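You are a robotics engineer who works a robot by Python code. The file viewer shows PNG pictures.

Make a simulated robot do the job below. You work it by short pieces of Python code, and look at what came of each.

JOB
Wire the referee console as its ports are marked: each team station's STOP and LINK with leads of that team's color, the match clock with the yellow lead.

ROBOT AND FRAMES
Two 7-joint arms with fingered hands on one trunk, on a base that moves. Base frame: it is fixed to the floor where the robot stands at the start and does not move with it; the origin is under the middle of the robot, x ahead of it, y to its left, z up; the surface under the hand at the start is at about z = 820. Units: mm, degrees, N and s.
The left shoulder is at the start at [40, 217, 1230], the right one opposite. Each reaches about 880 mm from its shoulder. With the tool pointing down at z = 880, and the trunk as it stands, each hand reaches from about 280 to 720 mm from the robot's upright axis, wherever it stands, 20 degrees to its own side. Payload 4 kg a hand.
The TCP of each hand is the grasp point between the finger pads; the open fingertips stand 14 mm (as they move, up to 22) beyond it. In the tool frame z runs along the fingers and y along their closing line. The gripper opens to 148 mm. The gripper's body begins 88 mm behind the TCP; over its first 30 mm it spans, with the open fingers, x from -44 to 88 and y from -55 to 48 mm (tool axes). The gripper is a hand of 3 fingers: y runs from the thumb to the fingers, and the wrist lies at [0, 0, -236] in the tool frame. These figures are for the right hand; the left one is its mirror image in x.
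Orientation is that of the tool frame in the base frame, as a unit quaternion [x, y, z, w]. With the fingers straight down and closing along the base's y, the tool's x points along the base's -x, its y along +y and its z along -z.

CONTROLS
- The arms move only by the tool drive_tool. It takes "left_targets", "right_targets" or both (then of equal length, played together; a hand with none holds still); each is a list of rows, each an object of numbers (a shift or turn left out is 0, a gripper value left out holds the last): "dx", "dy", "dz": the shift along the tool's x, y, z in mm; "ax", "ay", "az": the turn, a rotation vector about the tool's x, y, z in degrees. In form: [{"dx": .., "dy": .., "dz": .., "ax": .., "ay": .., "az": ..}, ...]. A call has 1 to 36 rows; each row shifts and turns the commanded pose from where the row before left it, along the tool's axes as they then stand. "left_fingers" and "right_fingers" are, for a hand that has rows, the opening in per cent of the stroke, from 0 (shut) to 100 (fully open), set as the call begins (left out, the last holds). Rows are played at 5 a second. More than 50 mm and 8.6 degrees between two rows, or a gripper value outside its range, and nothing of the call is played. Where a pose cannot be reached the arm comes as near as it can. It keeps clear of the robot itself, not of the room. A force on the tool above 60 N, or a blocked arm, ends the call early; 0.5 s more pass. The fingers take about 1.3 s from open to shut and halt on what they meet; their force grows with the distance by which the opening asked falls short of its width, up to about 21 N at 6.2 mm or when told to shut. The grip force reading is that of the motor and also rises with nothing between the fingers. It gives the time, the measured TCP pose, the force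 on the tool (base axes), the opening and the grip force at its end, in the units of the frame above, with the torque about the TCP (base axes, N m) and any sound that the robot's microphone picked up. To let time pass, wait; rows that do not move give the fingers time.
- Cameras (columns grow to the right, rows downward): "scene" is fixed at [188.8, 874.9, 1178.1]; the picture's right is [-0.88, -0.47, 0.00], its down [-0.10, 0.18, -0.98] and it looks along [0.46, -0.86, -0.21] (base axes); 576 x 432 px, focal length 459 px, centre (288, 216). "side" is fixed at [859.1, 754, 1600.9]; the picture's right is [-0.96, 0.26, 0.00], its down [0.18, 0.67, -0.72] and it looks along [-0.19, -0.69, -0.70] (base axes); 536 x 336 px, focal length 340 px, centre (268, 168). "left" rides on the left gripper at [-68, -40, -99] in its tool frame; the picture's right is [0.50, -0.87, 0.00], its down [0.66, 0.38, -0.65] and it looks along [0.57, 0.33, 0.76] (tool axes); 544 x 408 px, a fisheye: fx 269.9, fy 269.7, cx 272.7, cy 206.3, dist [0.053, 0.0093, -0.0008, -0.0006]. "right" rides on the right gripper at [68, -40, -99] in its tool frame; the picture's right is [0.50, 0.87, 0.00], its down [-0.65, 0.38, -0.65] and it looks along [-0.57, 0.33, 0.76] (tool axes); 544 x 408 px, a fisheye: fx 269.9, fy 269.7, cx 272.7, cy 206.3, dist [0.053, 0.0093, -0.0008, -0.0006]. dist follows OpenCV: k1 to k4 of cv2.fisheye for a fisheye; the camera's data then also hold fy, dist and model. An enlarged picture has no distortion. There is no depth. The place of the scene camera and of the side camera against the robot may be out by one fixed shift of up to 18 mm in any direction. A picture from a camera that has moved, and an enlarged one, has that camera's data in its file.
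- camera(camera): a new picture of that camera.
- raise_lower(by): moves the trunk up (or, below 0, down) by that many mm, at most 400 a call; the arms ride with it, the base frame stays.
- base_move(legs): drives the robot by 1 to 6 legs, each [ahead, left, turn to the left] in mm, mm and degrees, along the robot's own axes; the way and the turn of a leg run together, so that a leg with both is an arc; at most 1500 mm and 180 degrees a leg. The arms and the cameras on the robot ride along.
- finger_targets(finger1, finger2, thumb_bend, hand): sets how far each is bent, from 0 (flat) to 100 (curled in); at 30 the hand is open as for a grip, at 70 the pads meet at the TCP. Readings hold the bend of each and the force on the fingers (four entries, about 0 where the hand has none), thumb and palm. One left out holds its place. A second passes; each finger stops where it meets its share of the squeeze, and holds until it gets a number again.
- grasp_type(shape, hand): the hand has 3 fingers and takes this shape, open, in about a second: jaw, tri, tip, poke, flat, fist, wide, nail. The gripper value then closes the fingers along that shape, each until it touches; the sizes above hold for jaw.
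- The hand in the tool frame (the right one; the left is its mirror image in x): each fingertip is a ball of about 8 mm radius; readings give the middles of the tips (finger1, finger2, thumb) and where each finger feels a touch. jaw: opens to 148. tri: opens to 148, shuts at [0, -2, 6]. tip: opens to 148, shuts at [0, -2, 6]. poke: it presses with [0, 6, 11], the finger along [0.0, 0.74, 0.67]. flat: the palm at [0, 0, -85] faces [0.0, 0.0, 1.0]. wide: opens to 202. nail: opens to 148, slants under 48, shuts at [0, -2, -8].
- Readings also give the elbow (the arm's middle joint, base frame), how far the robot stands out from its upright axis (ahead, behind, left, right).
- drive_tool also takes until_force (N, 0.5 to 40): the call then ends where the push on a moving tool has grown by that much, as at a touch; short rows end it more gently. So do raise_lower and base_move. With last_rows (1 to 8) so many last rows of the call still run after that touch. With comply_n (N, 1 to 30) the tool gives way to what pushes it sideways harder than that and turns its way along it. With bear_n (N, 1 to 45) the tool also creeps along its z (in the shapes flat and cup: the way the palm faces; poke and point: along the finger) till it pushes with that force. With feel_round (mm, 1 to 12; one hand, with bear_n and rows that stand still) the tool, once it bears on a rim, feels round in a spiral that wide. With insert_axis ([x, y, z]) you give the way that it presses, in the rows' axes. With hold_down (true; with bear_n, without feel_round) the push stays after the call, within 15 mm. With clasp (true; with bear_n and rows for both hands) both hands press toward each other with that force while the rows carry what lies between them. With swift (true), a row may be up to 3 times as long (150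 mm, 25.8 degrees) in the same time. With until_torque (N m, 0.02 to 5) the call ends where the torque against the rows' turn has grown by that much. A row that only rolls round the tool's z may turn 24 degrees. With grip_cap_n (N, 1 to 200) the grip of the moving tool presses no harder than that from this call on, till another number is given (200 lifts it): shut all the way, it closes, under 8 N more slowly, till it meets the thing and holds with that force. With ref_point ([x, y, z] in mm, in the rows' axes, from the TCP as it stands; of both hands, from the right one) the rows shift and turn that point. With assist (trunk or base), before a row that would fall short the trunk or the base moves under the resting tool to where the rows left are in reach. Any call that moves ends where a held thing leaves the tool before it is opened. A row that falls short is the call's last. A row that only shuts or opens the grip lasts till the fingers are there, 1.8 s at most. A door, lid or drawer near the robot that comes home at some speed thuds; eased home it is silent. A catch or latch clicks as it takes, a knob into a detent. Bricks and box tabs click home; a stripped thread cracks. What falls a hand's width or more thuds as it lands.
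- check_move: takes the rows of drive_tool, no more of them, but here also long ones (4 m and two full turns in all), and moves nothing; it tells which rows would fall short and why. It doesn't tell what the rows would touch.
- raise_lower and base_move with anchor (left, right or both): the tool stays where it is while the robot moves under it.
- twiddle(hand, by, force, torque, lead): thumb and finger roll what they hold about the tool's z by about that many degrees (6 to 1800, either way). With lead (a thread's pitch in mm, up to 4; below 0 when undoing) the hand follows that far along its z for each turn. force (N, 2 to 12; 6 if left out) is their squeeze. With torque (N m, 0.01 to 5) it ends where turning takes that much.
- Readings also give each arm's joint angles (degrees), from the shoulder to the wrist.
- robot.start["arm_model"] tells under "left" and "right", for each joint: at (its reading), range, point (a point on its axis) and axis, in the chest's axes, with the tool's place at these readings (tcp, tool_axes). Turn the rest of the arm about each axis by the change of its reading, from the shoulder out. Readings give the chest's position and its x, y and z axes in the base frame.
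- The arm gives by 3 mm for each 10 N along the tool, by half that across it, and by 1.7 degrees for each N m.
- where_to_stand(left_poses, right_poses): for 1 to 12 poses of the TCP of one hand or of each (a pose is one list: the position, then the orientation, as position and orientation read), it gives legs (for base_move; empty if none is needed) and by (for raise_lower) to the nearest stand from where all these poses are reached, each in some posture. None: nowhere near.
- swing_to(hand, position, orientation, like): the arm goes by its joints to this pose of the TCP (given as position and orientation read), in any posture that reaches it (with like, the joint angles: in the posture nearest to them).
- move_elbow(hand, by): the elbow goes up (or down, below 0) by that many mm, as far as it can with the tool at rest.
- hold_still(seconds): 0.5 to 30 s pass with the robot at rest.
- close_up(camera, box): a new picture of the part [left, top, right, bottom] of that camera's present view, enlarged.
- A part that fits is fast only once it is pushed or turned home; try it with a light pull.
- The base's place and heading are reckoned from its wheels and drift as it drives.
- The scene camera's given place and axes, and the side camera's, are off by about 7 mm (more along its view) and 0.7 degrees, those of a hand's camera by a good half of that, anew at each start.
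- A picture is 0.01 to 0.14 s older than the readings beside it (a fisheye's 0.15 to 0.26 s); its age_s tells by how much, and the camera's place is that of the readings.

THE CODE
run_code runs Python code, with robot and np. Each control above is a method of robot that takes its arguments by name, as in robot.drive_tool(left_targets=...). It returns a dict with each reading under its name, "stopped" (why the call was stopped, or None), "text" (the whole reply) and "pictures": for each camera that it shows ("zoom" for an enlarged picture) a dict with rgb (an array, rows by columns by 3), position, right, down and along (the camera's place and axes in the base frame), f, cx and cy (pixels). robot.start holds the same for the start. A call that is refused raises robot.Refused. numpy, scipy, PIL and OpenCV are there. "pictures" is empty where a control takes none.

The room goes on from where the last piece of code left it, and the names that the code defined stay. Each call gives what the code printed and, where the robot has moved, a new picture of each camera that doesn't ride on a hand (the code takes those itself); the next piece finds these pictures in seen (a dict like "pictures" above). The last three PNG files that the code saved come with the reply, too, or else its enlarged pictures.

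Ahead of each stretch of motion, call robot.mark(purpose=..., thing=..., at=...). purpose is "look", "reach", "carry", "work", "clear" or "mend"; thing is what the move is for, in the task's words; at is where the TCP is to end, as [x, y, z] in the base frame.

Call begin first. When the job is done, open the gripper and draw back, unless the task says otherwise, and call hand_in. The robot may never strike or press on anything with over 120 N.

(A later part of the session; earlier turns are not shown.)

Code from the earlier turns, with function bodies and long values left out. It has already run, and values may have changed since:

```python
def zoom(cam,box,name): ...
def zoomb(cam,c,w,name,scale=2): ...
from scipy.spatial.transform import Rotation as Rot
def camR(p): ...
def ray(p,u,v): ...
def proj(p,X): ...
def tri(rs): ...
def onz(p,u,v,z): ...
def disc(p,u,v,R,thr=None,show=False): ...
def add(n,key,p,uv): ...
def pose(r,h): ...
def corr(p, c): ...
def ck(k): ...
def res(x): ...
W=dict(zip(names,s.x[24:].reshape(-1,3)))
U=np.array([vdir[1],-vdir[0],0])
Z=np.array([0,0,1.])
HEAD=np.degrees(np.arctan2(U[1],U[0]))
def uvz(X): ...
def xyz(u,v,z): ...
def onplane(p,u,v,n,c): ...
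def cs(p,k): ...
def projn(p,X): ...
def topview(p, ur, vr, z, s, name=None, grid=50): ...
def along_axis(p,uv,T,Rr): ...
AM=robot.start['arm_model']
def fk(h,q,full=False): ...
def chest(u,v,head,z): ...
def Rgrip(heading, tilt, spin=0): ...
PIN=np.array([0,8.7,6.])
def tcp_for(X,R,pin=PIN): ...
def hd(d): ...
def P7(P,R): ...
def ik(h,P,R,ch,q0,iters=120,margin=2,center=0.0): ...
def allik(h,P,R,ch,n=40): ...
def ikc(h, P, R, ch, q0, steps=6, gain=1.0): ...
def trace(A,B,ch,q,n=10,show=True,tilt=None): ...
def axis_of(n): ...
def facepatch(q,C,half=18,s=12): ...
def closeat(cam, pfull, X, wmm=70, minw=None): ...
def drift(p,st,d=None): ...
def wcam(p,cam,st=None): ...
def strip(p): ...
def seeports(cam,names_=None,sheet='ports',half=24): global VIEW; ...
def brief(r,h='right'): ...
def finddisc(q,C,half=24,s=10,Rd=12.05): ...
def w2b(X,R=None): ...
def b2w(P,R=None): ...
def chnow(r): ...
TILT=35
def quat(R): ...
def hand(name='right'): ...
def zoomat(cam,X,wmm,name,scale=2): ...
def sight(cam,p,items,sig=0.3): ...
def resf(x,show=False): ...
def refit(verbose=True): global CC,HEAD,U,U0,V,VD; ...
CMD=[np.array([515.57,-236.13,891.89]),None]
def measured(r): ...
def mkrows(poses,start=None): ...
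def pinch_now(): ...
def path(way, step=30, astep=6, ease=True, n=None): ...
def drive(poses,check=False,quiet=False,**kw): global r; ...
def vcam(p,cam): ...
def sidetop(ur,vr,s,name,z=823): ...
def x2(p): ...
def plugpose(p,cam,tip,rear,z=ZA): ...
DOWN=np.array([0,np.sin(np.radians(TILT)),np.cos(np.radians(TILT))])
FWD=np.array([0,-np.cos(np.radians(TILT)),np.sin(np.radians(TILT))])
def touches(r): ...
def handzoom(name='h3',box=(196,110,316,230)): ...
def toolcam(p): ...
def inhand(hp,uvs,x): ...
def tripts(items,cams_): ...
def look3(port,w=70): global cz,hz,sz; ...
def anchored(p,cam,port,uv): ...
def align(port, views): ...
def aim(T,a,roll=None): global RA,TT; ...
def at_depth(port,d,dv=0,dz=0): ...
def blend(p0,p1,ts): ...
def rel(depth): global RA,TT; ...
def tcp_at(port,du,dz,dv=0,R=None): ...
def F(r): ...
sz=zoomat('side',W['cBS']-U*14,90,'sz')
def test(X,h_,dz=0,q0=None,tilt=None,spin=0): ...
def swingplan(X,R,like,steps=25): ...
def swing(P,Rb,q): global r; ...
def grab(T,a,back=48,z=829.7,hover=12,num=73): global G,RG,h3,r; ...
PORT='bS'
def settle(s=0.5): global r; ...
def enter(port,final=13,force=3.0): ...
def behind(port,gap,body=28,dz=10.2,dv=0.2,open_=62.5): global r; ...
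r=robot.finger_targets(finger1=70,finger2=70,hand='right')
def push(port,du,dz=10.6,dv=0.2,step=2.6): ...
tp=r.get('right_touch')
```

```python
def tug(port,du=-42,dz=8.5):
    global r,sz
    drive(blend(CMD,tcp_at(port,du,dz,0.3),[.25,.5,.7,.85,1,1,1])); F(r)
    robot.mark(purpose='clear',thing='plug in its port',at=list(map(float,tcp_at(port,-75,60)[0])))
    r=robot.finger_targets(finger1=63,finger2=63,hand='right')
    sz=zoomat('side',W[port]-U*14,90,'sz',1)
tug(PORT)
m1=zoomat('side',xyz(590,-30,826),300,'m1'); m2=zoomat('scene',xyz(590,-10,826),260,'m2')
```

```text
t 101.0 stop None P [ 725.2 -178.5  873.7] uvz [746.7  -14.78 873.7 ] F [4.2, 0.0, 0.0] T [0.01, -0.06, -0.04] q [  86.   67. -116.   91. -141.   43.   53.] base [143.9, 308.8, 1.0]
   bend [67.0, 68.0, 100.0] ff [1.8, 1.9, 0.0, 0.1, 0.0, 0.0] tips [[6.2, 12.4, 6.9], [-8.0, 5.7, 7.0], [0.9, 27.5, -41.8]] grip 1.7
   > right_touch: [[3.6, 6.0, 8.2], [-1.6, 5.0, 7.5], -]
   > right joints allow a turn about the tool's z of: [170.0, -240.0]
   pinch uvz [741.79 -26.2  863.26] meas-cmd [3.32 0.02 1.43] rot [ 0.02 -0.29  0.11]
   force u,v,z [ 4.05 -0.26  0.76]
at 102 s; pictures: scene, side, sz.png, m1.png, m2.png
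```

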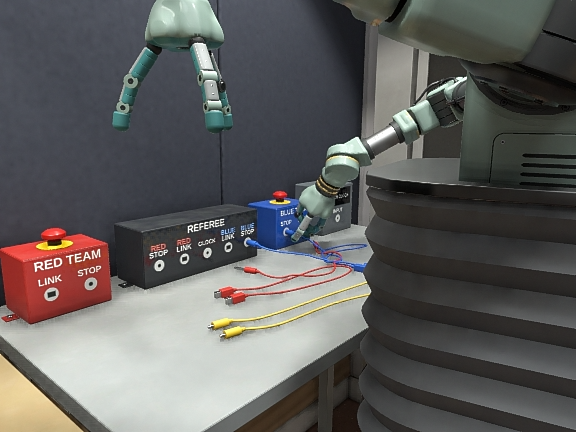

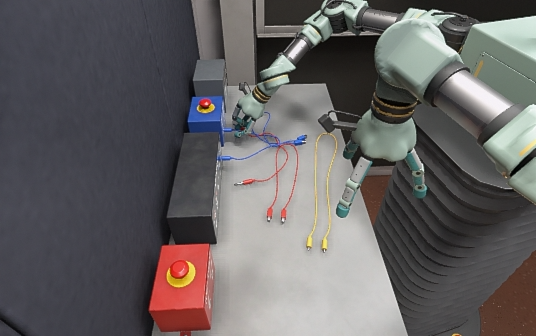

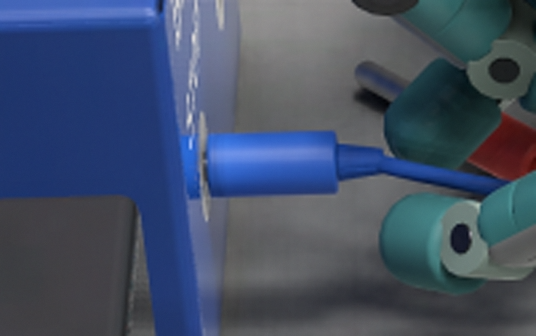

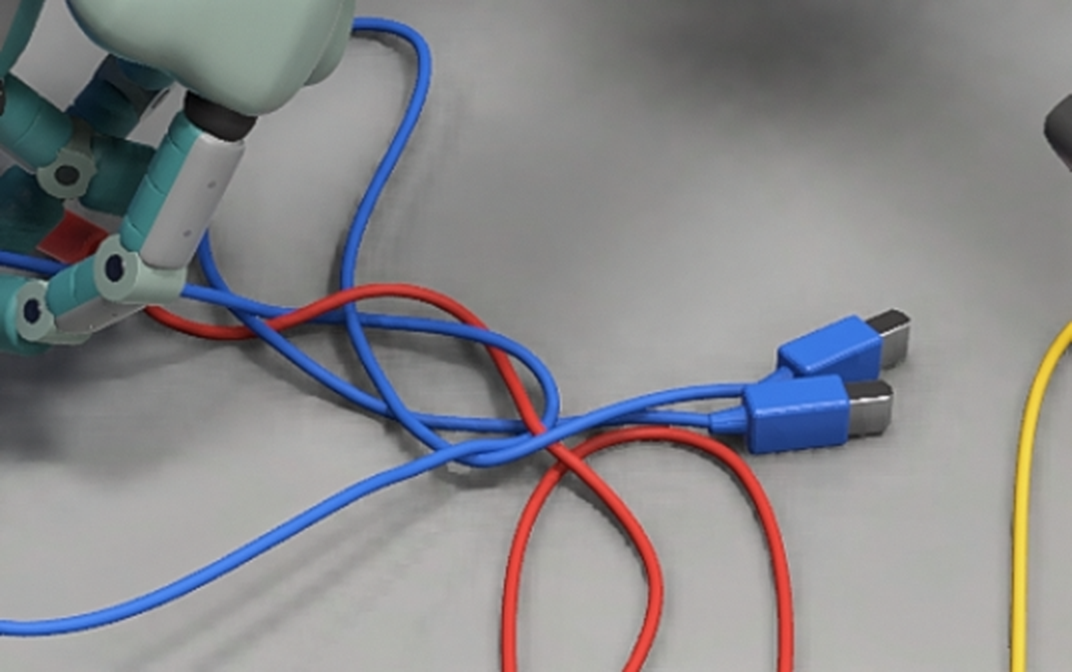

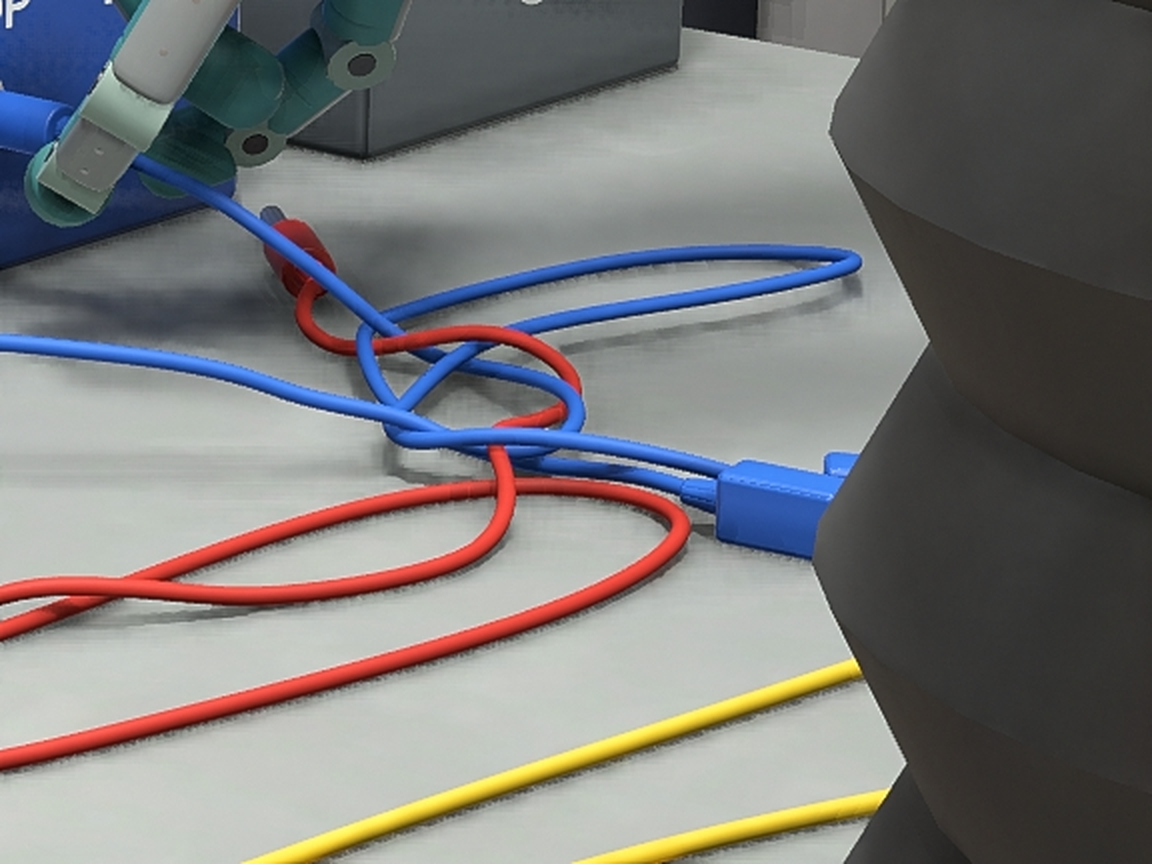

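```python
c,Rc=chnow(r)
def tracew(X0,h0,X1,h1,q,ch,n=16,spin=0):
    worst=99; emax=0; qs=[]
    rg=np.array(AM['right']['range'])
    for t in np.linspace(0,1,n+1):
        X=X0*(1-t)+X1*t+Z*40*np.sin(np.pi*t); R=Rgrip(HEAD+h0*(1-t)+h1*t,TILT,spin); P,Rb=w2b(tcp_for(X,R),R)
        q2,e,el=ikc('right',P,Rb,ch,q,4)
        if np.abs(q2-q).max()>45 and t>0: emax=max(emax,99)
        q=q2; worst=min(worst,(q-rg[:,0]).min(),(rg[:,1]-q).min()); emax=max(emax,e); qs.append(np.round(q))
    return round(worst),round(emax,1),qs[0],qs[n//2],qs[-1]
for name,X0,h0,X1 in [('BL2',xyz(518,12,830),180,W['cBL']-U*45),('BL1',xyz(510,-28,830),-155,W['bL']-U*45)]:
    R=Rgrip(HEAD+h0,TILT); P,Rb=w2b(tcp_for(X0,R),R)
    for dz in (0,):
        sol=allik('right',P,Rb,(c+Z*dz,Rc),40); print(name,dz,len(sol))
        for m,q,el in sol[:9]: print('  ',round(m),np.round(uvz(el)),*tracew(X0,h0,X1,0,q,(c+Z*dz,Rc)))
```

```text
BL2 0 14
   23 [ 419. -103. 1125.] 2 99 [  63.   57.  -84.   78.  141. -123.   76.] [ 48.  64. -56.  86. 128. -81. 136.] [  93.   41. -145.  103.  162.   58.  124.]
   18 [ 511.  221. 1172.] 2 146.9 [ 80.  -6. 114.  78.  34. 100.  96.] [ 83.  -4. 107.  86.  59. 133. 150.] [ 91. -13. 145. 110. 146.  93. 170.]
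   17 [ 454.  -84. 1200.] 2 99 [  83.   55. -119.   78.  145. -102.   61.] [ 57.  66. -69.  86. 131. -74. 132.] [  93.   41. -145.  103.  162.   58.  124.]
   15 [ 457.  224. 1039.] 3 0.3 [  58.   -8.   76.   78.  -29. -145.   -1.] [  90.   -1.  118.   86.  -42. -117.   56.] [101. -20. 143.  95. -30. -37.  86.]
   15 [ 462.  228. 1049.] 3 0.3 [  60.   -8.   80.   78.  -37. -138.   -5.] [  90.   -1.  118.   86.  -42. -117.   56.] [101. -20. 144.  95. -30. -37.  86.]
   15 [ 493.  236. 1120.] 3 0.3 [  75.   -8.  105.   78.  -74. -109.  -21.] [  90.   -1.  118.   86.  -42. -117.   56.] [101. -20. 143.  95. -30. -37.  86.]
   15 [ 467.  232. 1059.] 3 0.2 [  62.   -9.   84.   78.  -43. -133.   -9.] [  90.   -1.  118.   86.  -42. -117.   56.] [101. -20. 144.  95. -30. -37.  86.]
   14 [ 470.  233. 1065.] 3 0.3 [  64.   -9.   86.   78.  -47. -130.  -11.] [  90.   -1.  118.   86.  -42. -117.   56.] [101. -20. 144.  95. -30. -37.  86.]
   12 [ 523.  188. 1218.] 2 146.9 [ 89.  -0. 130.  78.  25.  85. 110.] [ 82.  -4. 107.  86.  59. 133. 150.] [ 91. -13. 145. 110. 146.  93. 170.]
BL1 0 21
   31 [ 437. -102. 1178.] 31 0.3 [  74.   58. -105.   84.  133. -117.   55.] [  70.   62.  -89.  100.   94. -123.   -5.] [  46.   70.  -62.   82.   73.  -51. -133.]
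   24 [ 448.  -92. 1200.] 29 0.3 [  82.   56. -118.   84.  134. -109.   50.] [  70.   62.  -89.  100.   94. -123.   -5.] [  46.   70.  -60.   82.   73.  -52. -133.]
   19 [ 413. -110. 1127.] 9 0.3 [  62.   59.  -85.   84. -141.  131.  148.] [  96.   57. -127.  100. -149.  101.  111.] [  78.   72. -106.   82. -126.   38.   34.]
   18 [ 514.  228. 1202.] 2 99 [ 85.  -7. 123.  84.  31.  73.  90.] [103.  -7. 139. 100.  49.   9.  34.] [ 87.   8. 119.  82. -31. -70. 101.]
   14 [ 428.  229. 1003.] 13 0.2 [  50.  -10.   66.   85.  -34. -135.  -32.] [  32.    3.   28.  100.    4. -133.  -89.] [  22.   56.  -14.   82.   69.  -74. -143.]
   14 [ 430.  231. 1006.] 13 0.2 [  50.  -10.   66.   85.  -34. -135.  -32.] [  32.    2.   28.  100.    3. -132.  -90.] [  22.   56.  -13.   82.   68.  -75. -143.]
   14 [ 400. -107. 1094.] 18 0.3 [  50.   57.  -66.   84.  137. -146.   73.] [  70.   62.  -89.  100.   94. -123.   -5.] [  46.   70.  -61.   82.   73.  -52. -133.]
   14 [ 432.  233. 1008.] 13 0.2 [ 50. -10.  66.  85.  46. 134.  48.] [ 32.   1.  29. 100.  86. 131.  -7.] [ 37.  14.  46.  82. 148. 108. -71.]
   13 [ 433.  235. 1011.] 13 0.2 [ 50. -10.  66.  84.  46. 134.  48.] [ 32.   1.  29. 100.  86. 130.  -7.] [ 37.  14.  47.  82. 148. 108. -71.]
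at 102 s; pictures: none, as the robot has not moved
```

```python
m3=zoomat('side',xyz(510,-10,828),110,'m3')
Xp,Rw=pinch_now()
robot.mark(purpose='reach',thing='blue LINK lead plugs',at=list(map(float,w2b(xyz(510,-10,850)))))
drive(path([(Xp+Z*32-U*14,Rw),(Xp+Z*70-U*45,Rw)],step=22),quiet=True)
sp=swingplan(xyz(508,-8,868),Rgrip(HEAD-166,TILT),[72,58,-100,84,-135,120,160],20)
```

```text
pinch uvz [691.25 -26.24 931.92] meas-cmd [-2.05  1.16  0.06] rot [ 0.02 -0.03 -0.01]
q [  65.   60.  -82.   87. -137.  135.  156.] 0.1 elbow [ 415. -117. 1150.]
    [688. -27. 935.] [ 348. -190. 1231.]
    [673. -46. 914.] [ 364. -181. 1224.]
    [651. -55. 896.] [ 377. -170. 1214.]
    [621. -56. 881.] [ 390. -160. 1201.]
    [586. -49. 870.] [ 400. -149. 1186.]
    [548. -32. 865.] [ 408. -138. 1169.]
    [508.  -8. 868.] [ 414. -127. 1150.]
at 104 s; pictures: scene, side, m3.png
```

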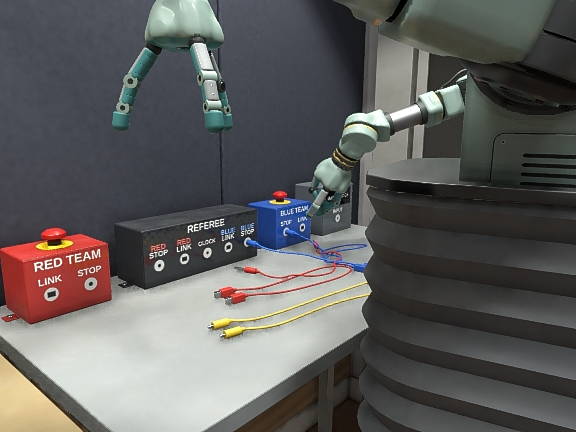

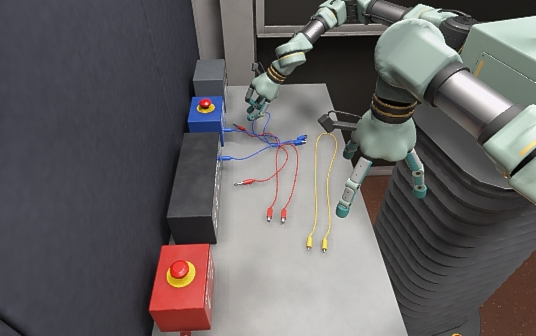

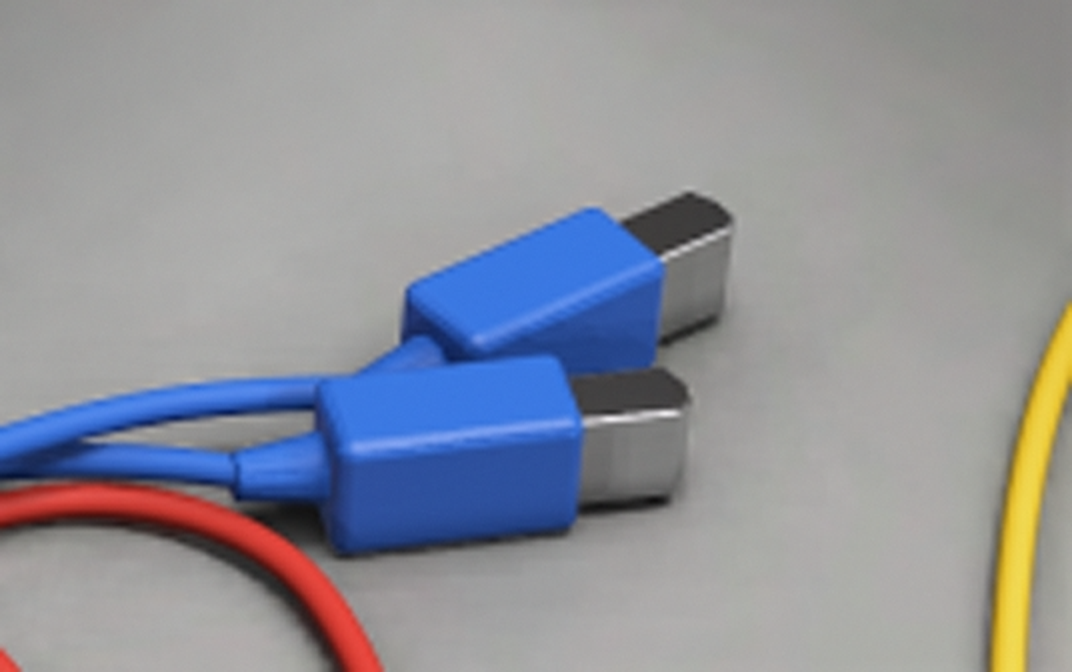

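```python
import inspect
names=['brief','touches','F','measured','pinch_now','path','drive','blend','tcp_at','at_depth','swingplan','swing','ikc','allik','tracew','chnow','w2b','b2w','wcam','ray','proj','tri','onz','onplane','plugpose','tripts','zoomat','zoomb','handzoom','hand','sidetop','topview','seeports','refit','hd','axis_of','grab','settle','look3','align','aim','enter','behind','push','tug','Rgrip','xyz','uvz']
print(CMD)
print(sp)
p=robot.camera(camera='side')['pictures']['side']
from PIL import Image
Image.fromarray(p['rgb']).resize((1072,672),Image.LANCZOS).save('side.png')
p=robot.camera(camera='scene')['pictures']['scene']
Image.fromarray(p['rgb']).resize((1152,864),Image.LANCZOS).save('scene.png')
```

```text
brief (r, h='right')
touches (r)
F (r)
measured (r)
pinch_now ()
path (way, step=30, astep=6, ease=True, n=None)
drive (poses, check=False, quiet=False, **kw)
blend (p0, p1, ts)
tcp_at (port, du, dz, dv=0, R=None)
at_depth (port, d, dv=0, dz=0)
swingplan (X, R, like, steps=25)
swing (P, Rb, q)
ikc (h, P, R, ch, q0, steps=6, gain=1.0)
allik (h, P, R, ch, n=40)
tracew (X0, h0, X1, h1, q, ch, n=16, spin=0)
chnow (r)
w2b (X, R=None)
b2w (P, R=None)
wcam (p, cam, st=None)
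ray (p, u, v)
proj (p, X)
tri (rs)
onz (p, u, v, z)
onplane (p, u, v, n, c)
plugpose (p, cam, tip, rear, z=826.3)
tripts (items, cams_)
zoomat (cam, X, wmm, name, scale=2)
zoomb (cam, c, w, name, scale=2)
handzoom (name='h3', box=(196, 110, 316, 230))
hand (name='right')
sidetop (ur, vr, s, name, z=823)
topview (p, ur, vr, z, s, name=None, grid=50)
seeports (cam, names_=None, sheet='ports', half=24)
refit (verbose=True)
hd (d)
axis_of (n)
settle (s=0.5)
look3 (port, w=70)
align (port, views)
aim (T, a, roll=None)
enter (port, final=13, force=3.0)
behind (port, gap, body=28, dz=10.2, dv=0.2, open_=62.5)
push (port, du, dz=10.6, dv=0.2, step=2.6)
tug (port, du=-42, dz=8.5)
Rgrip (heading, tilt, spin=0)
xyz (u, v, z)
uvz (X)
[array([ 678.12, -169.2 ,  941.76]), array([[-0.22, -0.8 ,  0.56],
       [-0.98,  0.18, -0.12],
       [ 0.  , -0.57, -0.82]])]
(array([ 493.83, -109.89,  877.91]), array([[-0.03,  0.82, -0.57],
       [ 1.  ,  0.02, -0.02],
       [ 0.  , -0.57, -0.82]]), array([  64.75,   60.28,  -82.5 ,   86.51, -136.84,  135.19,  156.07]))
at 104 s; pictures: side.png, scene.png
```

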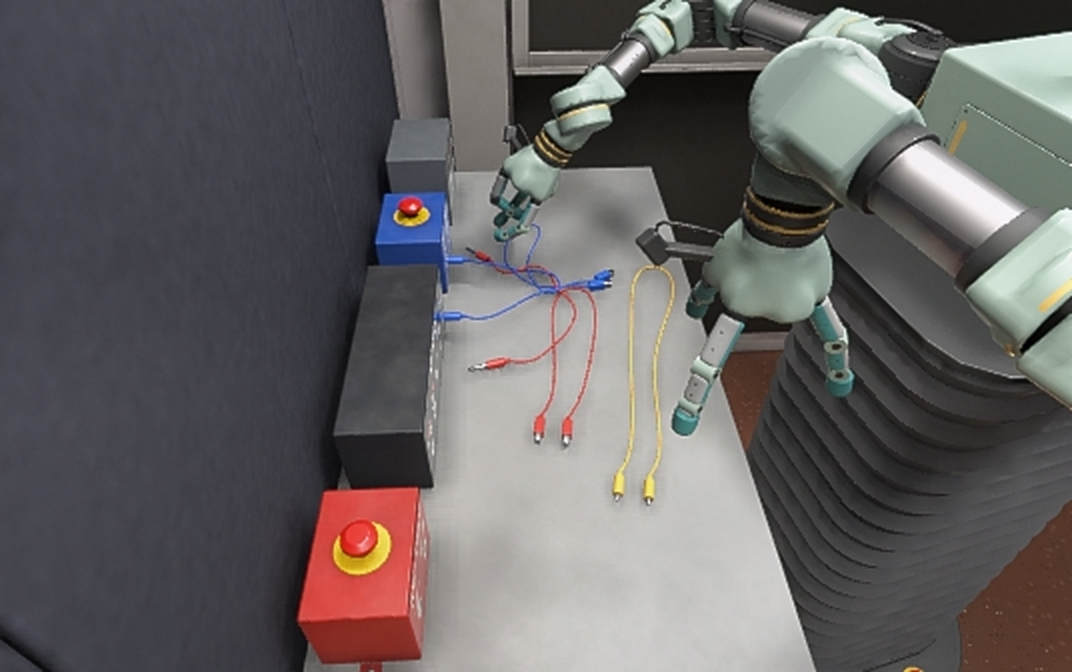

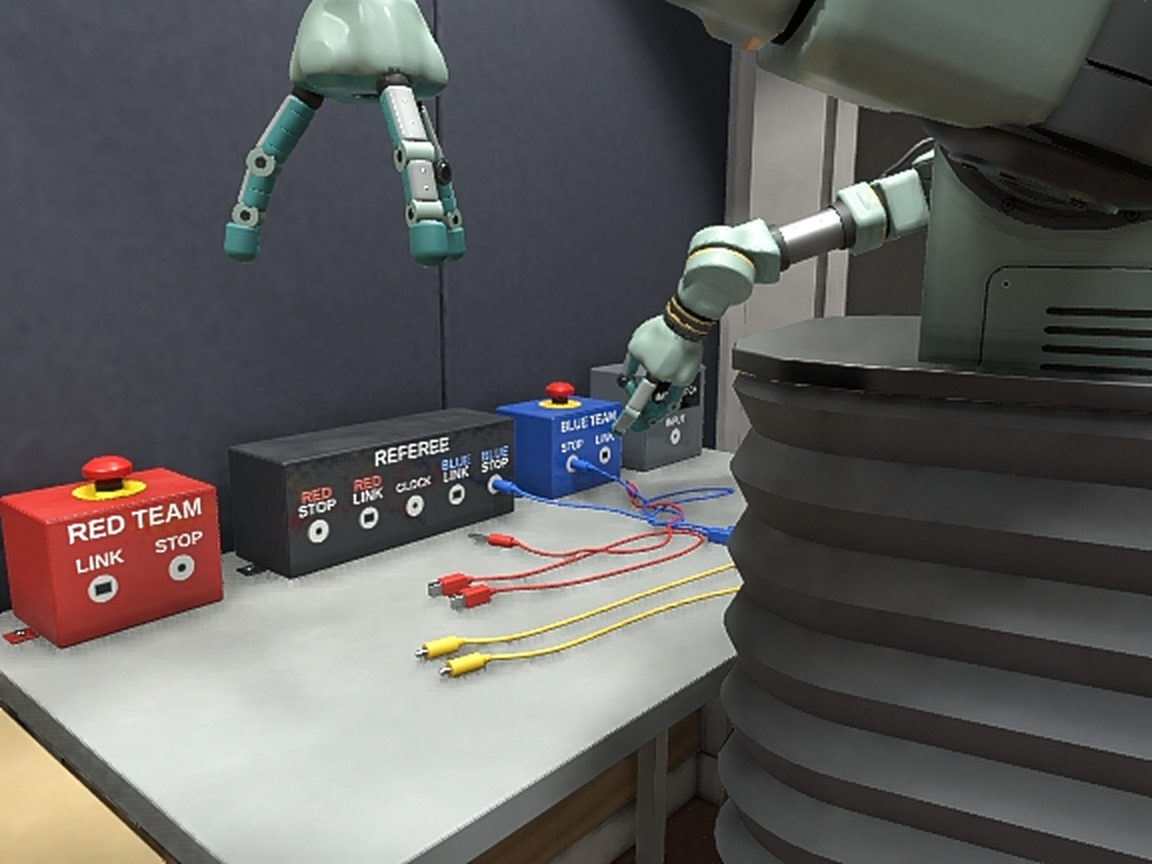

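```python
im=sidetop((440,800),(-300,240),2,'top')
```

```text
at 104 s; pictures: top.png
```

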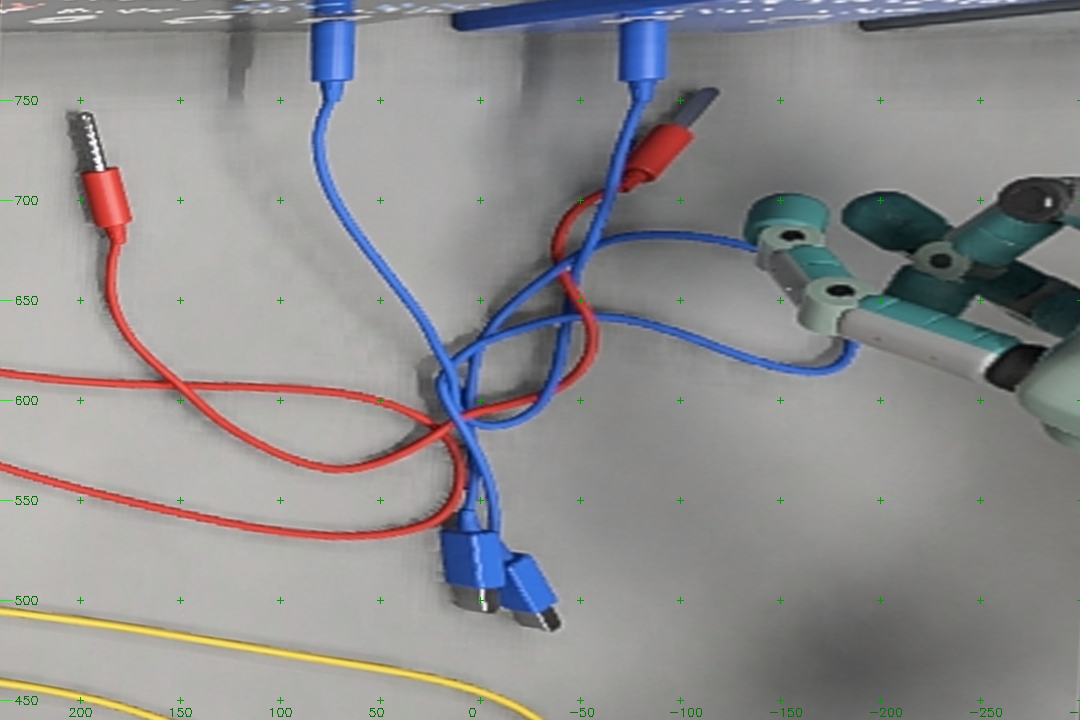

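```python
m3=zoomat('side',xyz(512,-8,828),90,'m3')
m4=zoomat('side',xyz(600,-10,828),190,'m4')
p=hand()
print(DOWN,FWD,PIN)
```

```text
[0.   0.57 0.82] [ 0.   -0.82  0.57] [0.  8.7 6. ]
at 104 s; pictures: m3.png, m4.png, right.png
```

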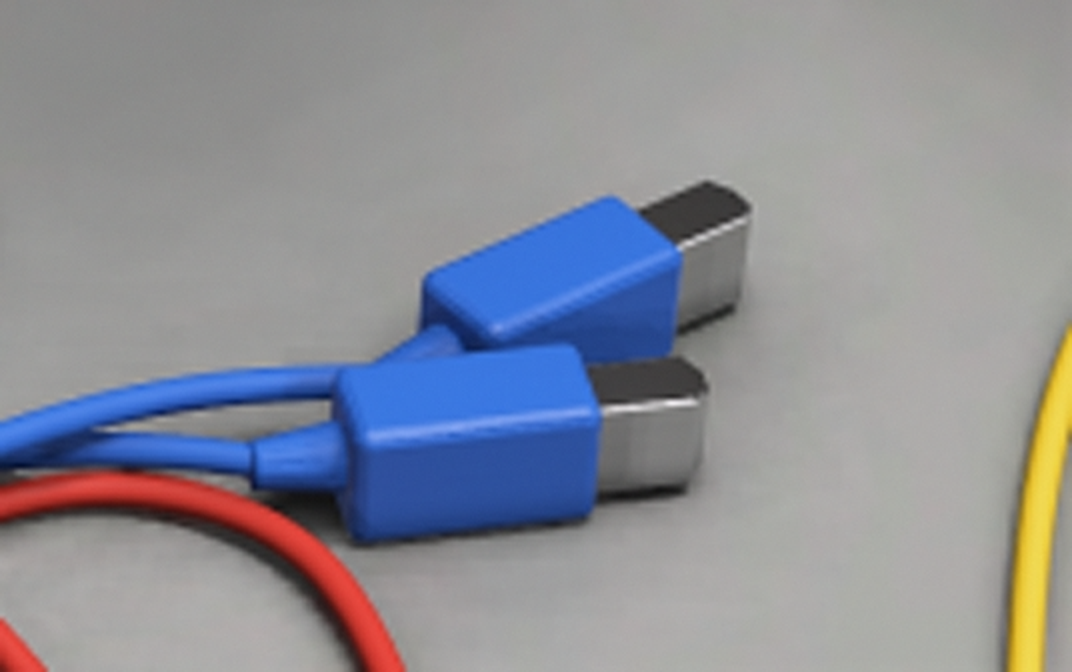

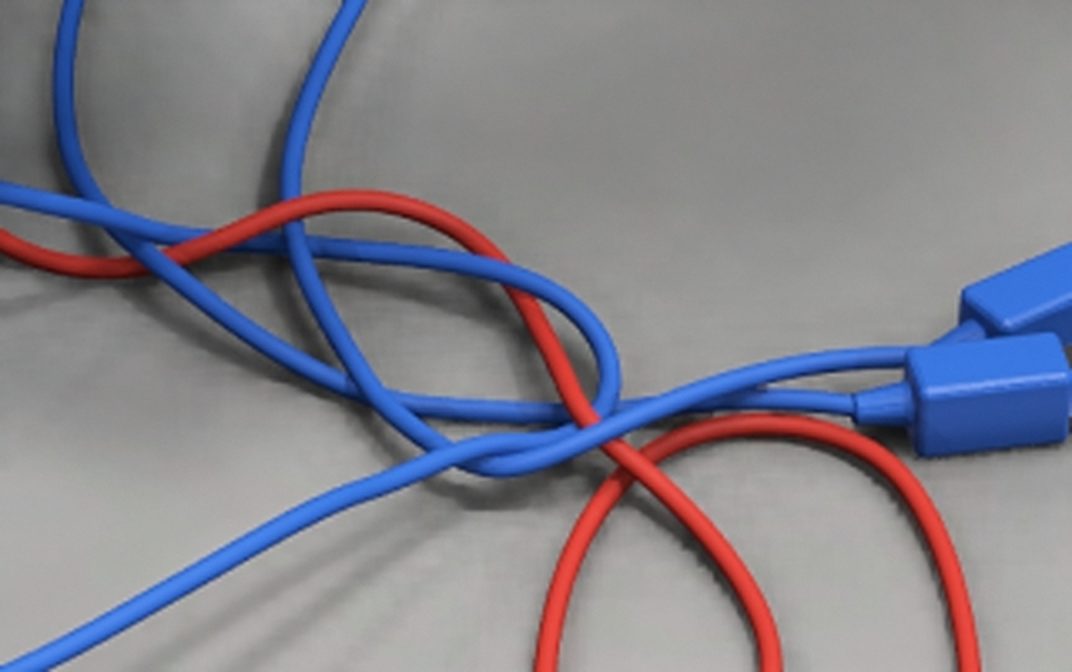

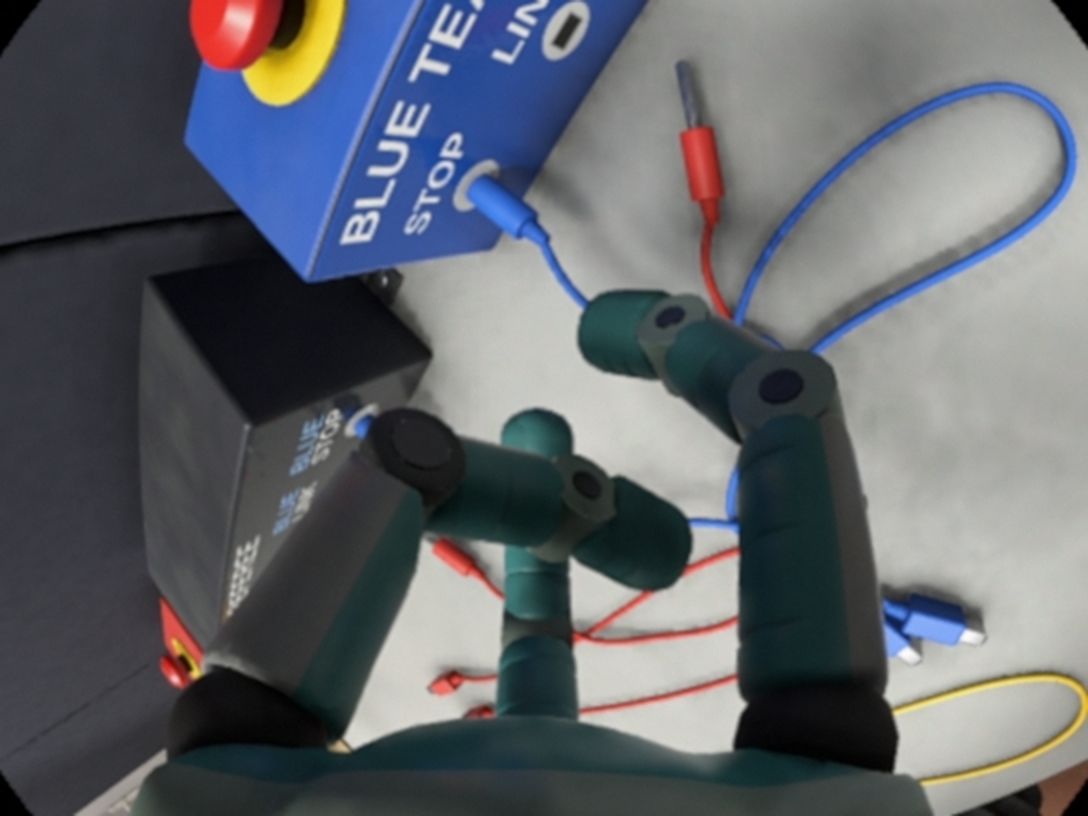

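```python
q=wcam(m3,'side')
for zt in (835.5,837.5):
    for n,cs in {'BL1':[(423,276),(612,194),(683,252),(490,335)],'BL2':[(335,370),(574,343),(601,412),(356,440)]}.items():
        P=np.array([uvz(onz(q,*c,zt)) for c in cs]); print(zt,n,np.round(P[:,:2],1).tolist(),'centre',P.mean(0).round(1),'len',np.linalg.norm(P[1]-P[0]).round(1),np.linalg.norm(P[2]-P[3]).round(1),'wid',np.linalg.norm(P[1]-P[2]).round(1),np.linalg.norm(P[0]-P[3]).round(1),'head',hd(P[1]+P[2]-P[0]-P[3]).round(1))
for c in [(360,545),(594,520)]: print(uvz(onz(q,*c,819.5)))
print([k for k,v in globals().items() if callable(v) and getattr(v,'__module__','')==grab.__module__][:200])
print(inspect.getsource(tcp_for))
```

```text
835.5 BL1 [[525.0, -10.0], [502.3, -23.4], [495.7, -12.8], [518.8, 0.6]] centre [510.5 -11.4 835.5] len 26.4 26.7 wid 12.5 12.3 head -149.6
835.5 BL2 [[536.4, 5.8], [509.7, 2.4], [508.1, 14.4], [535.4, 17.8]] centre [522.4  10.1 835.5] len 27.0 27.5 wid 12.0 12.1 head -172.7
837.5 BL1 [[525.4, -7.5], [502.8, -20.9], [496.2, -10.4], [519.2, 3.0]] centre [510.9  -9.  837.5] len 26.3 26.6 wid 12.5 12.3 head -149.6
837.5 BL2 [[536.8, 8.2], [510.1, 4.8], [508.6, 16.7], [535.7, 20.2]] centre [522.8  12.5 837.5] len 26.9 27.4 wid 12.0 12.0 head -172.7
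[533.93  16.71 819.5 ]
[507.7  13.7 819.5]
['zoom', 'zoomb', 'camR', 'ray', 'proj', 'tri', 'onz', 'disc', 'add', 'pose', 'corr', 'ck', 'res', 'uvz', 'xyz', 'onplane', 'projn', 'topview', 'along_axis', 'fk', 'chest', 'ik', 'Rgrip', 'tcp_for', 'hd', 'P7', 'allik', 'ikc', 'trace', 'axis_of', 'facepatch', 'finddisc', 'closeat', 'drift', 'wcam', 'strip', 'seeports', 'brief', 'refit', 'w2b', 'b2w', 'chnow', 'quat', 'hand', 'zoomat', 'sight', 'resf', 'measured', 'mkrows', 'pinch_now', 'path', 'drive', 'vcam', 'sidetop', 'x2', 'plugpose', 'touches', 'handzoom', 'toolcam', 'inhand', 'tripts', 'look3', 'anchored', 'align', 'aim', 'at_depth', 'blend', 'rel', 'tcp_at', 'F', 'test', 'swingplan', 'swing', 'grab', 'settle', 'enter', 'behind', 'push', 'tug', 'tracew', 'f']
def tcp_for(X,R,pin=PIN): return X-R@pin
at 104 s; pictures: none, as the robot has not moved
```

```python
print(r['right_fingertips'], r['right_bend'])
def hv(h): return xyz(np.cos(np.radians(h)),np.sin(np.radians(h)),0)
def Rroll(h,roll,tilt=None):
    # table heading h; roll>0 lowers finger1's side
    return Rot.from_rotvec(hv(h)*np.radians(roll)).as_matrix()@Rgrip(HEAD+h,TILT if tilt is None else tilt)
tips=np.array(r['right_fingertips']); 
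N2=tips[1]+[3.6,3.7,9.1]; N1=tips[0]+[-3.6,3.7,9.1]
hB=-149.6; RF=Rroll(hB,-14); nB=hv(hB+90)
print('nail2 rel tip',uvz(RF@(N2-tips[1])),'lateral',(RF@(N2-tips[1]))@nB,'f1 nail above f2 nail',(RF@(N1-N2))[2])
CB=xyz(510.5,-11.4,836)+nB*3.3
def pin_for(C,R,N): return C-R@N+R@PIN
Xh=pin_for(CB+Z*20,RF,N2); print(uvz(Xh))
sp=swingplan(Xh,RF,sp[2])
ch=chnow(r)
for X,R in [(pin_for(CB+nB*18-Z*4,RF,N2),RF),(xyz(510.5,-11.4,830)+nB*15,Rroll(hB,0))]:
    P,Rb=w2b(tcp_for(X,R),R); q_,e,el=ikc('right',P,Rb,ch,sp[2],2); print(np.round(q_),round(e,1))
print(AM['right']['range'])
print(tracew(xyz(518,-24,830),-150,W['bL']-U*45,0,q_,ch))
```

```text
[[18.6, 9.6, 5.5], [-18.0, 11.1, 6.0], [-0.1, 28.7, -38.0]] [63.0, 63.0, 100.0]
nail2 rel tip [-4.83  3.9  -8.42] lateral -5.809833619563468 f1 nail above f2 nail 8.344721741828213
[506.63  -4.37 870.11]
q [  77.   59. -102.   83. -121.  124.  139.] 0.2 elbow [ 432. -108. 1181.]
    [688. -27. 935.] [ 348. -190. 1231.]
    [668. -45. 908.] [ 364. -180. 1227.]
    [642. -54. 887.] [ 380. -169. 1221.]
    [610. -54. 872.] [ 394. -157. 1213.]
    [576. -46. 863.] [ 407. -145. 1204.]
    [540. -29. 863.] [ 419. -132. 1193.]
    [507.  -4. 870.] [ 430. -118. 1181.]
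[  75.   57. -103.   77. -121.  121.  136.] 0.0
[  72.   57. -101.   85. -132.  121.  151.] 0.2
[[-66.0, 170.0], [-23.0, 147.0], [-147.0, 147.0], [2.0, 144.0], [-164.0, 164.0], [-164.0, 164.0], [-172.0, 172.0]]
(9, 0.3, array([  71.,   57.,  -98.,   84., -133.,  123.,  150.]), array([  97.,   57., -128.,  101., -149.,  100.,  110.]), array([  77.,   72., -105.,   82., -127.,   38.,   33.]))
at 104 s; pictures: none, as the robot has not moved
```

```python
robot.mark(purpose='reach',thing='blue LINK lead plug',at=list(map(float,sp[0])))
swing(*sp)
settle()
p=hand(); h3=handzoom('h3',(176,90,336,250)); m3=zoomat('side',xyz(512,-8,835),110,'m3')
```

```text
t 106.5 stop None P [ 493.7 -108.7  880.7] uvz [505.52   2.44 880.7 ] F [0.3, 0.6, -0.8] T [-0.01, -0.01, 0.0] q [  78.   60. -102.   85. -121.  125.  140.] base [143.7, 308.8, 1.0]
   bend [63.0, 63.0, 100.0] ff [0.1, 0.1, 0.0, 0.0, 0.0, 0.0] tips [[18.6, 9.6, 5.5], [-18.0, 11.1, 6.0], [-0.1, 28.7, -38.0]] grip 0.1
   meas-cmd [ 0.19 -0.19  0.71] [-0.03  0.08 -0.13]
   settled: meas-cmd uvz [ 0.13 -0.47  0.59] ff [0.0, 0.0]
   force u,v,z [-0.22  0.47  0.07]
at 107 s; pictures: scene, side, right.png, h3.png, m3.png
```

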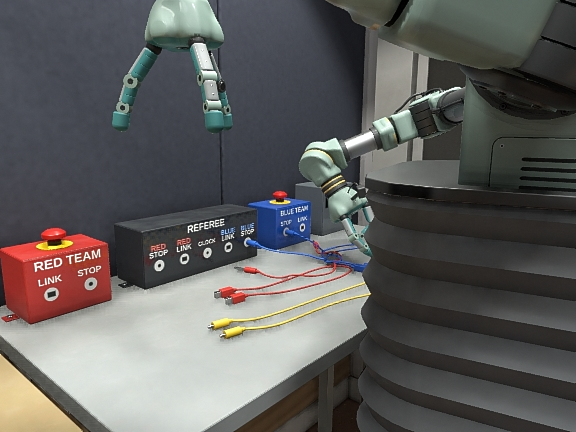

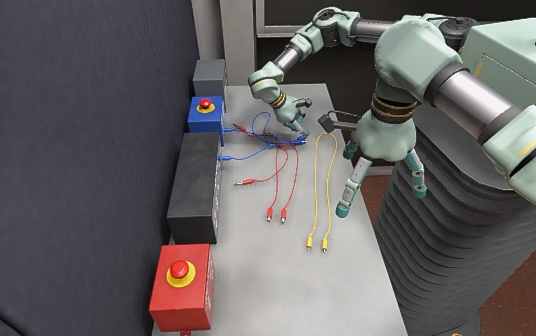

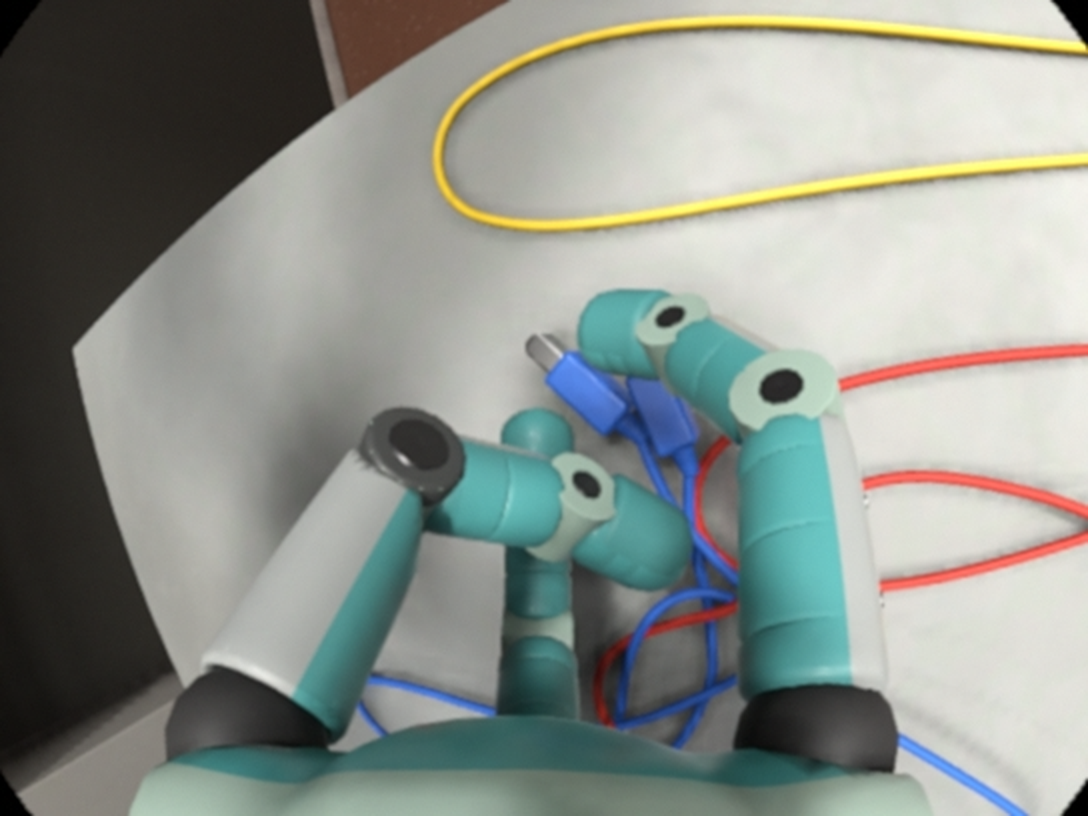

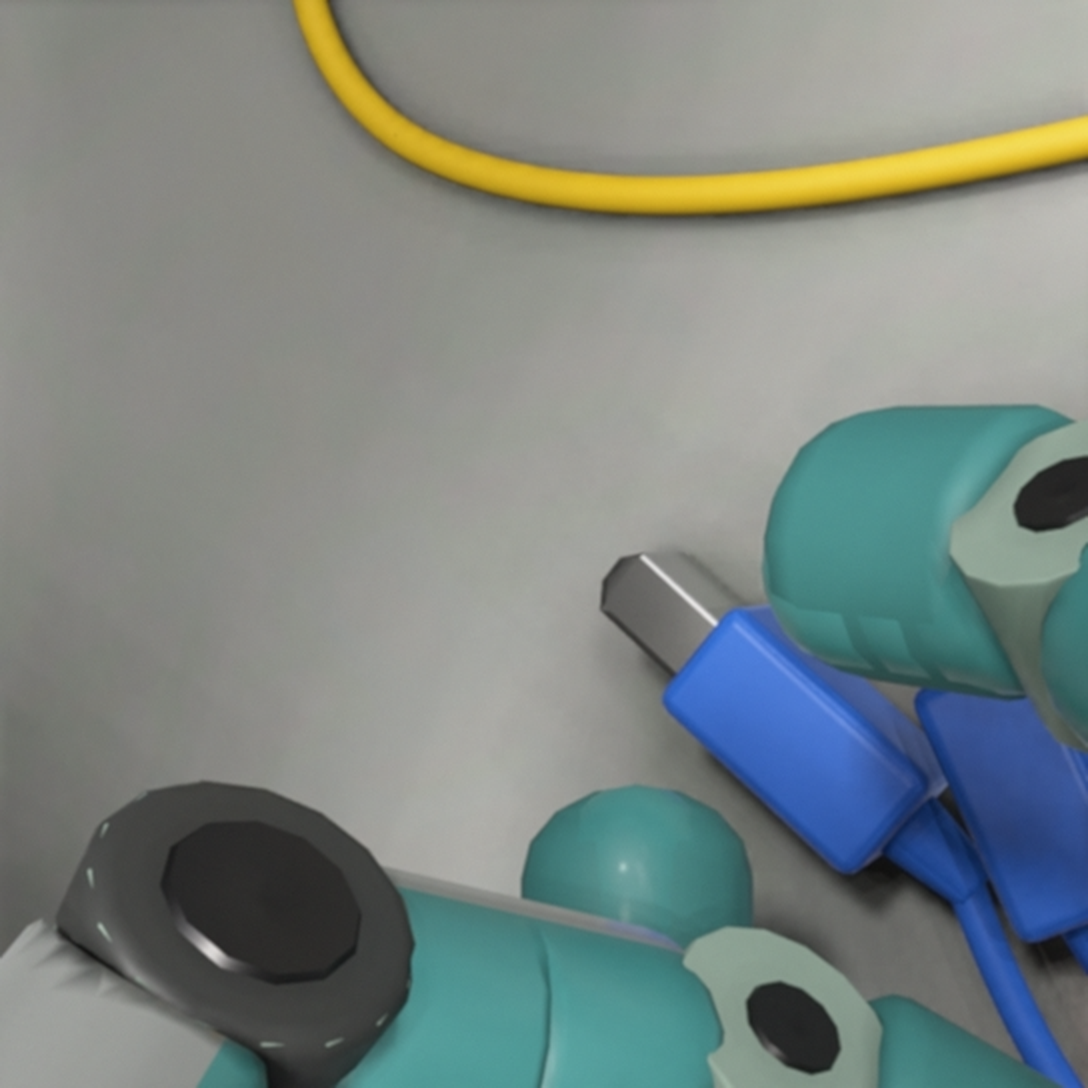

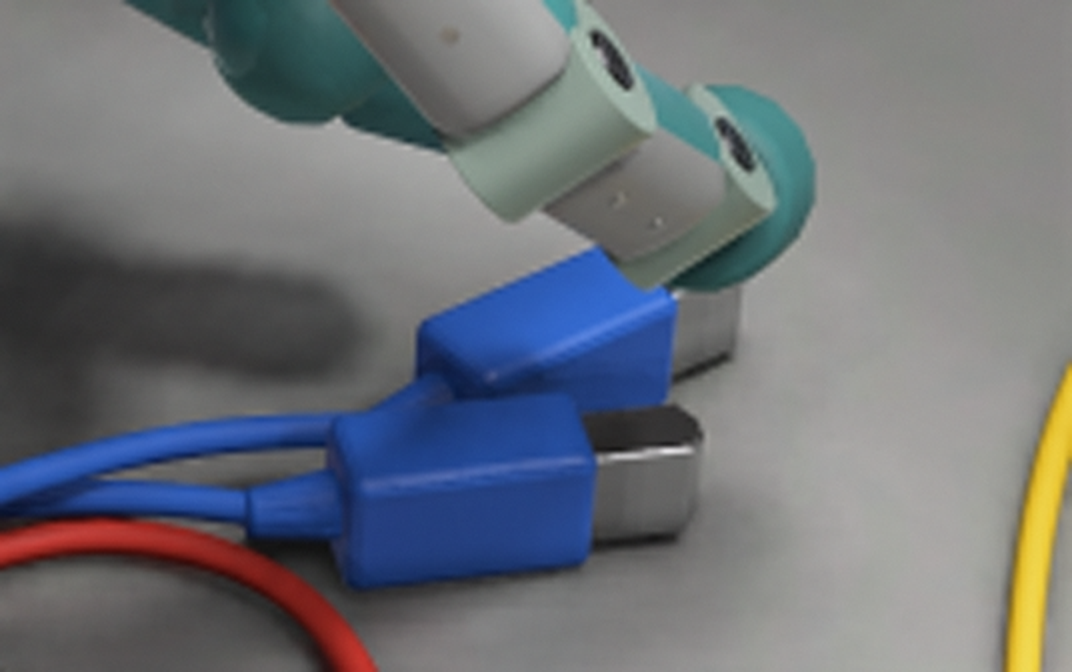

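```python
qh=wcam(h3,'right'); qs=wcam(m3,'side')
hc={'fo':(660,700),'fi':(736,606),'ri':(930,781),'ro':(848,879)}
sc={'ri':(487,380),'ro':(416,326),'fi':(678,298)}
for k in sc:
    X,e=tri([ray(qh,*hc[k]),ray(qs,*sc[k])]); print(k,uvz(X),np.round(e,2))
for zt in (834,836,838):
    P=np.array([uvz(onz(qh,*hc[k],zt)) for k in ('ro','fo','fi','ri')]); print(zt,np.round(P[:,:2],1).tolist(),'centre',P.mean(0).round(1),'len',np.linalg.norm(P[1]-P[0]).round(1),np.linalg.norm(P[2]-P[3]).round(1),'wid',np.linalg.norm(P[1]-P[2]).round(1),np.linalg.norm(P[0]-P[3]).round(1),'head',hd(P[1]+P[2]-P[0]-P[3]).round(1))
print('cam',uvz(qh['position']))
Pw,Rw=b2w(*measured(r)); print('nail2',uvz(Pw+Rw@N2),'tip2',uvz(Pw+Rw@tips[1]),proj(qh,Pw+Rw@tips[1]),proj(qh,Pw+Rw@N2),proj(qh,Pw+Rw@N1))
```

```text
ri [518.36   1.42 836.46] [0.36 0.36]
ro [525.24  -9.9  835.29] [0.01 0.01]
fi [495.77 -11.77 836.62] [0.17 0.17]
834 [[525.4, -10.3], [502.0, -23.7], [495.4, -12.6], [518.2, 0.9]] centre [510.2 -11.4 834. ] len 27.0 26.5 wid 12.9 13.3 head -149.7
836 [[525.2, -9.7], [502.0, -22.9], [495.6, -11.9], [518.1, 1.4]] centre [510.2 -10.8 836. ] len 26.7 26.2 wid 12.8 13.2 head -149.7
838 [[524.9, -9.0], [502.1, -22.1], [495.7, -11.3], [517.9, 1.9]] centre [510.1 -10.1 838. ] len 26.3 25.8 wid 12.6 13.0 head -149.7
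cam [506.08  41.42 998.19]
nail2 [512.23 -14.74 856.57] tip2 [517.07 -18.65 864.98] [638.47 881.87] [693.93 801.74] [864.99 556.55]
at 107 s; pictures: none, as the robot has not moved
```

```python
CB=xyz(510.2,-10.8,836)+nB*3.2-hv(hB)*1.0
def fpose(C,R,N): return w2b(C-R@N,R)
off=measured(r)[0]-CMD[0]; print(off)
robot.mark(purpose='work',thing='blue LINK lead plug (tip it flat)',at=list(map(float,fpose(CB+nB*22-Z*5,RF,N2)[0])))
ps=[fpose(CB+Z*k,RF,N2) for k in (15,10,5.5,3,1.5,0.5,-0.3,-1.1,-1.9,-2.7)]
drive(ps,until_force=1.5); touches(r); F(r)
Pw,Rw=b2w(*measured(r)); print('nail2',uvz(Pw+Rw@N2), 'rel',(Pw+Rw@N2-CB)@nB)
h3=handzoom('h3',(196,130,316,250))
```

```text
[ 0.02 -0.49  0.59]
t 109.8 stop stopped in row 10 (right hand): the force on the tool changed by as much as was asked; the commanded pose now lies on the row's line, as far along as the tool got P [ 494.7 -107.8  859.1] uvz [506.3    3.54 859.1 ] F [0.9, 0.8, 2.1] T [-0.02, -0.03, 0.0] q [  75.   59. -101.   83. -121.  122.  140.] base [143.8, 308.8, 1.0]
   bend [63.0, 63.0, 100.0] ff [0.0, 2.9, 0.0, 0.0, 0.0, 0.0] tips [[18.6, 9.6, 5.5], [-17.2, 10.7, 6.2], [-0.1, 28.7, -38.0]] grip 1.6
   > right_touch: [-, [-18.5, 15.2, 13.0], -]
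   > right joints allow a turn about the tool's z of: [50.0, -310.0]
   > stopped in row 10 (right hand): the force on the tool changed by as much as was asked; the commanded pose now lies on the row's line, as far along as the tool got
   pinch uvz [507.73  -2.74 850.37] meas-cmd [0.67 0.29 2.96] rot [0.04 0.06 0.  ]
   touch x -18.5 down 19.4 fwd -5.0
   force u,v,z [0.7  0.98 2.1 ]
nail2 [513.25 -12.61 836.25] rel -0.09346800868411072
at 110 s; pictures: scene, side, h3.png
```

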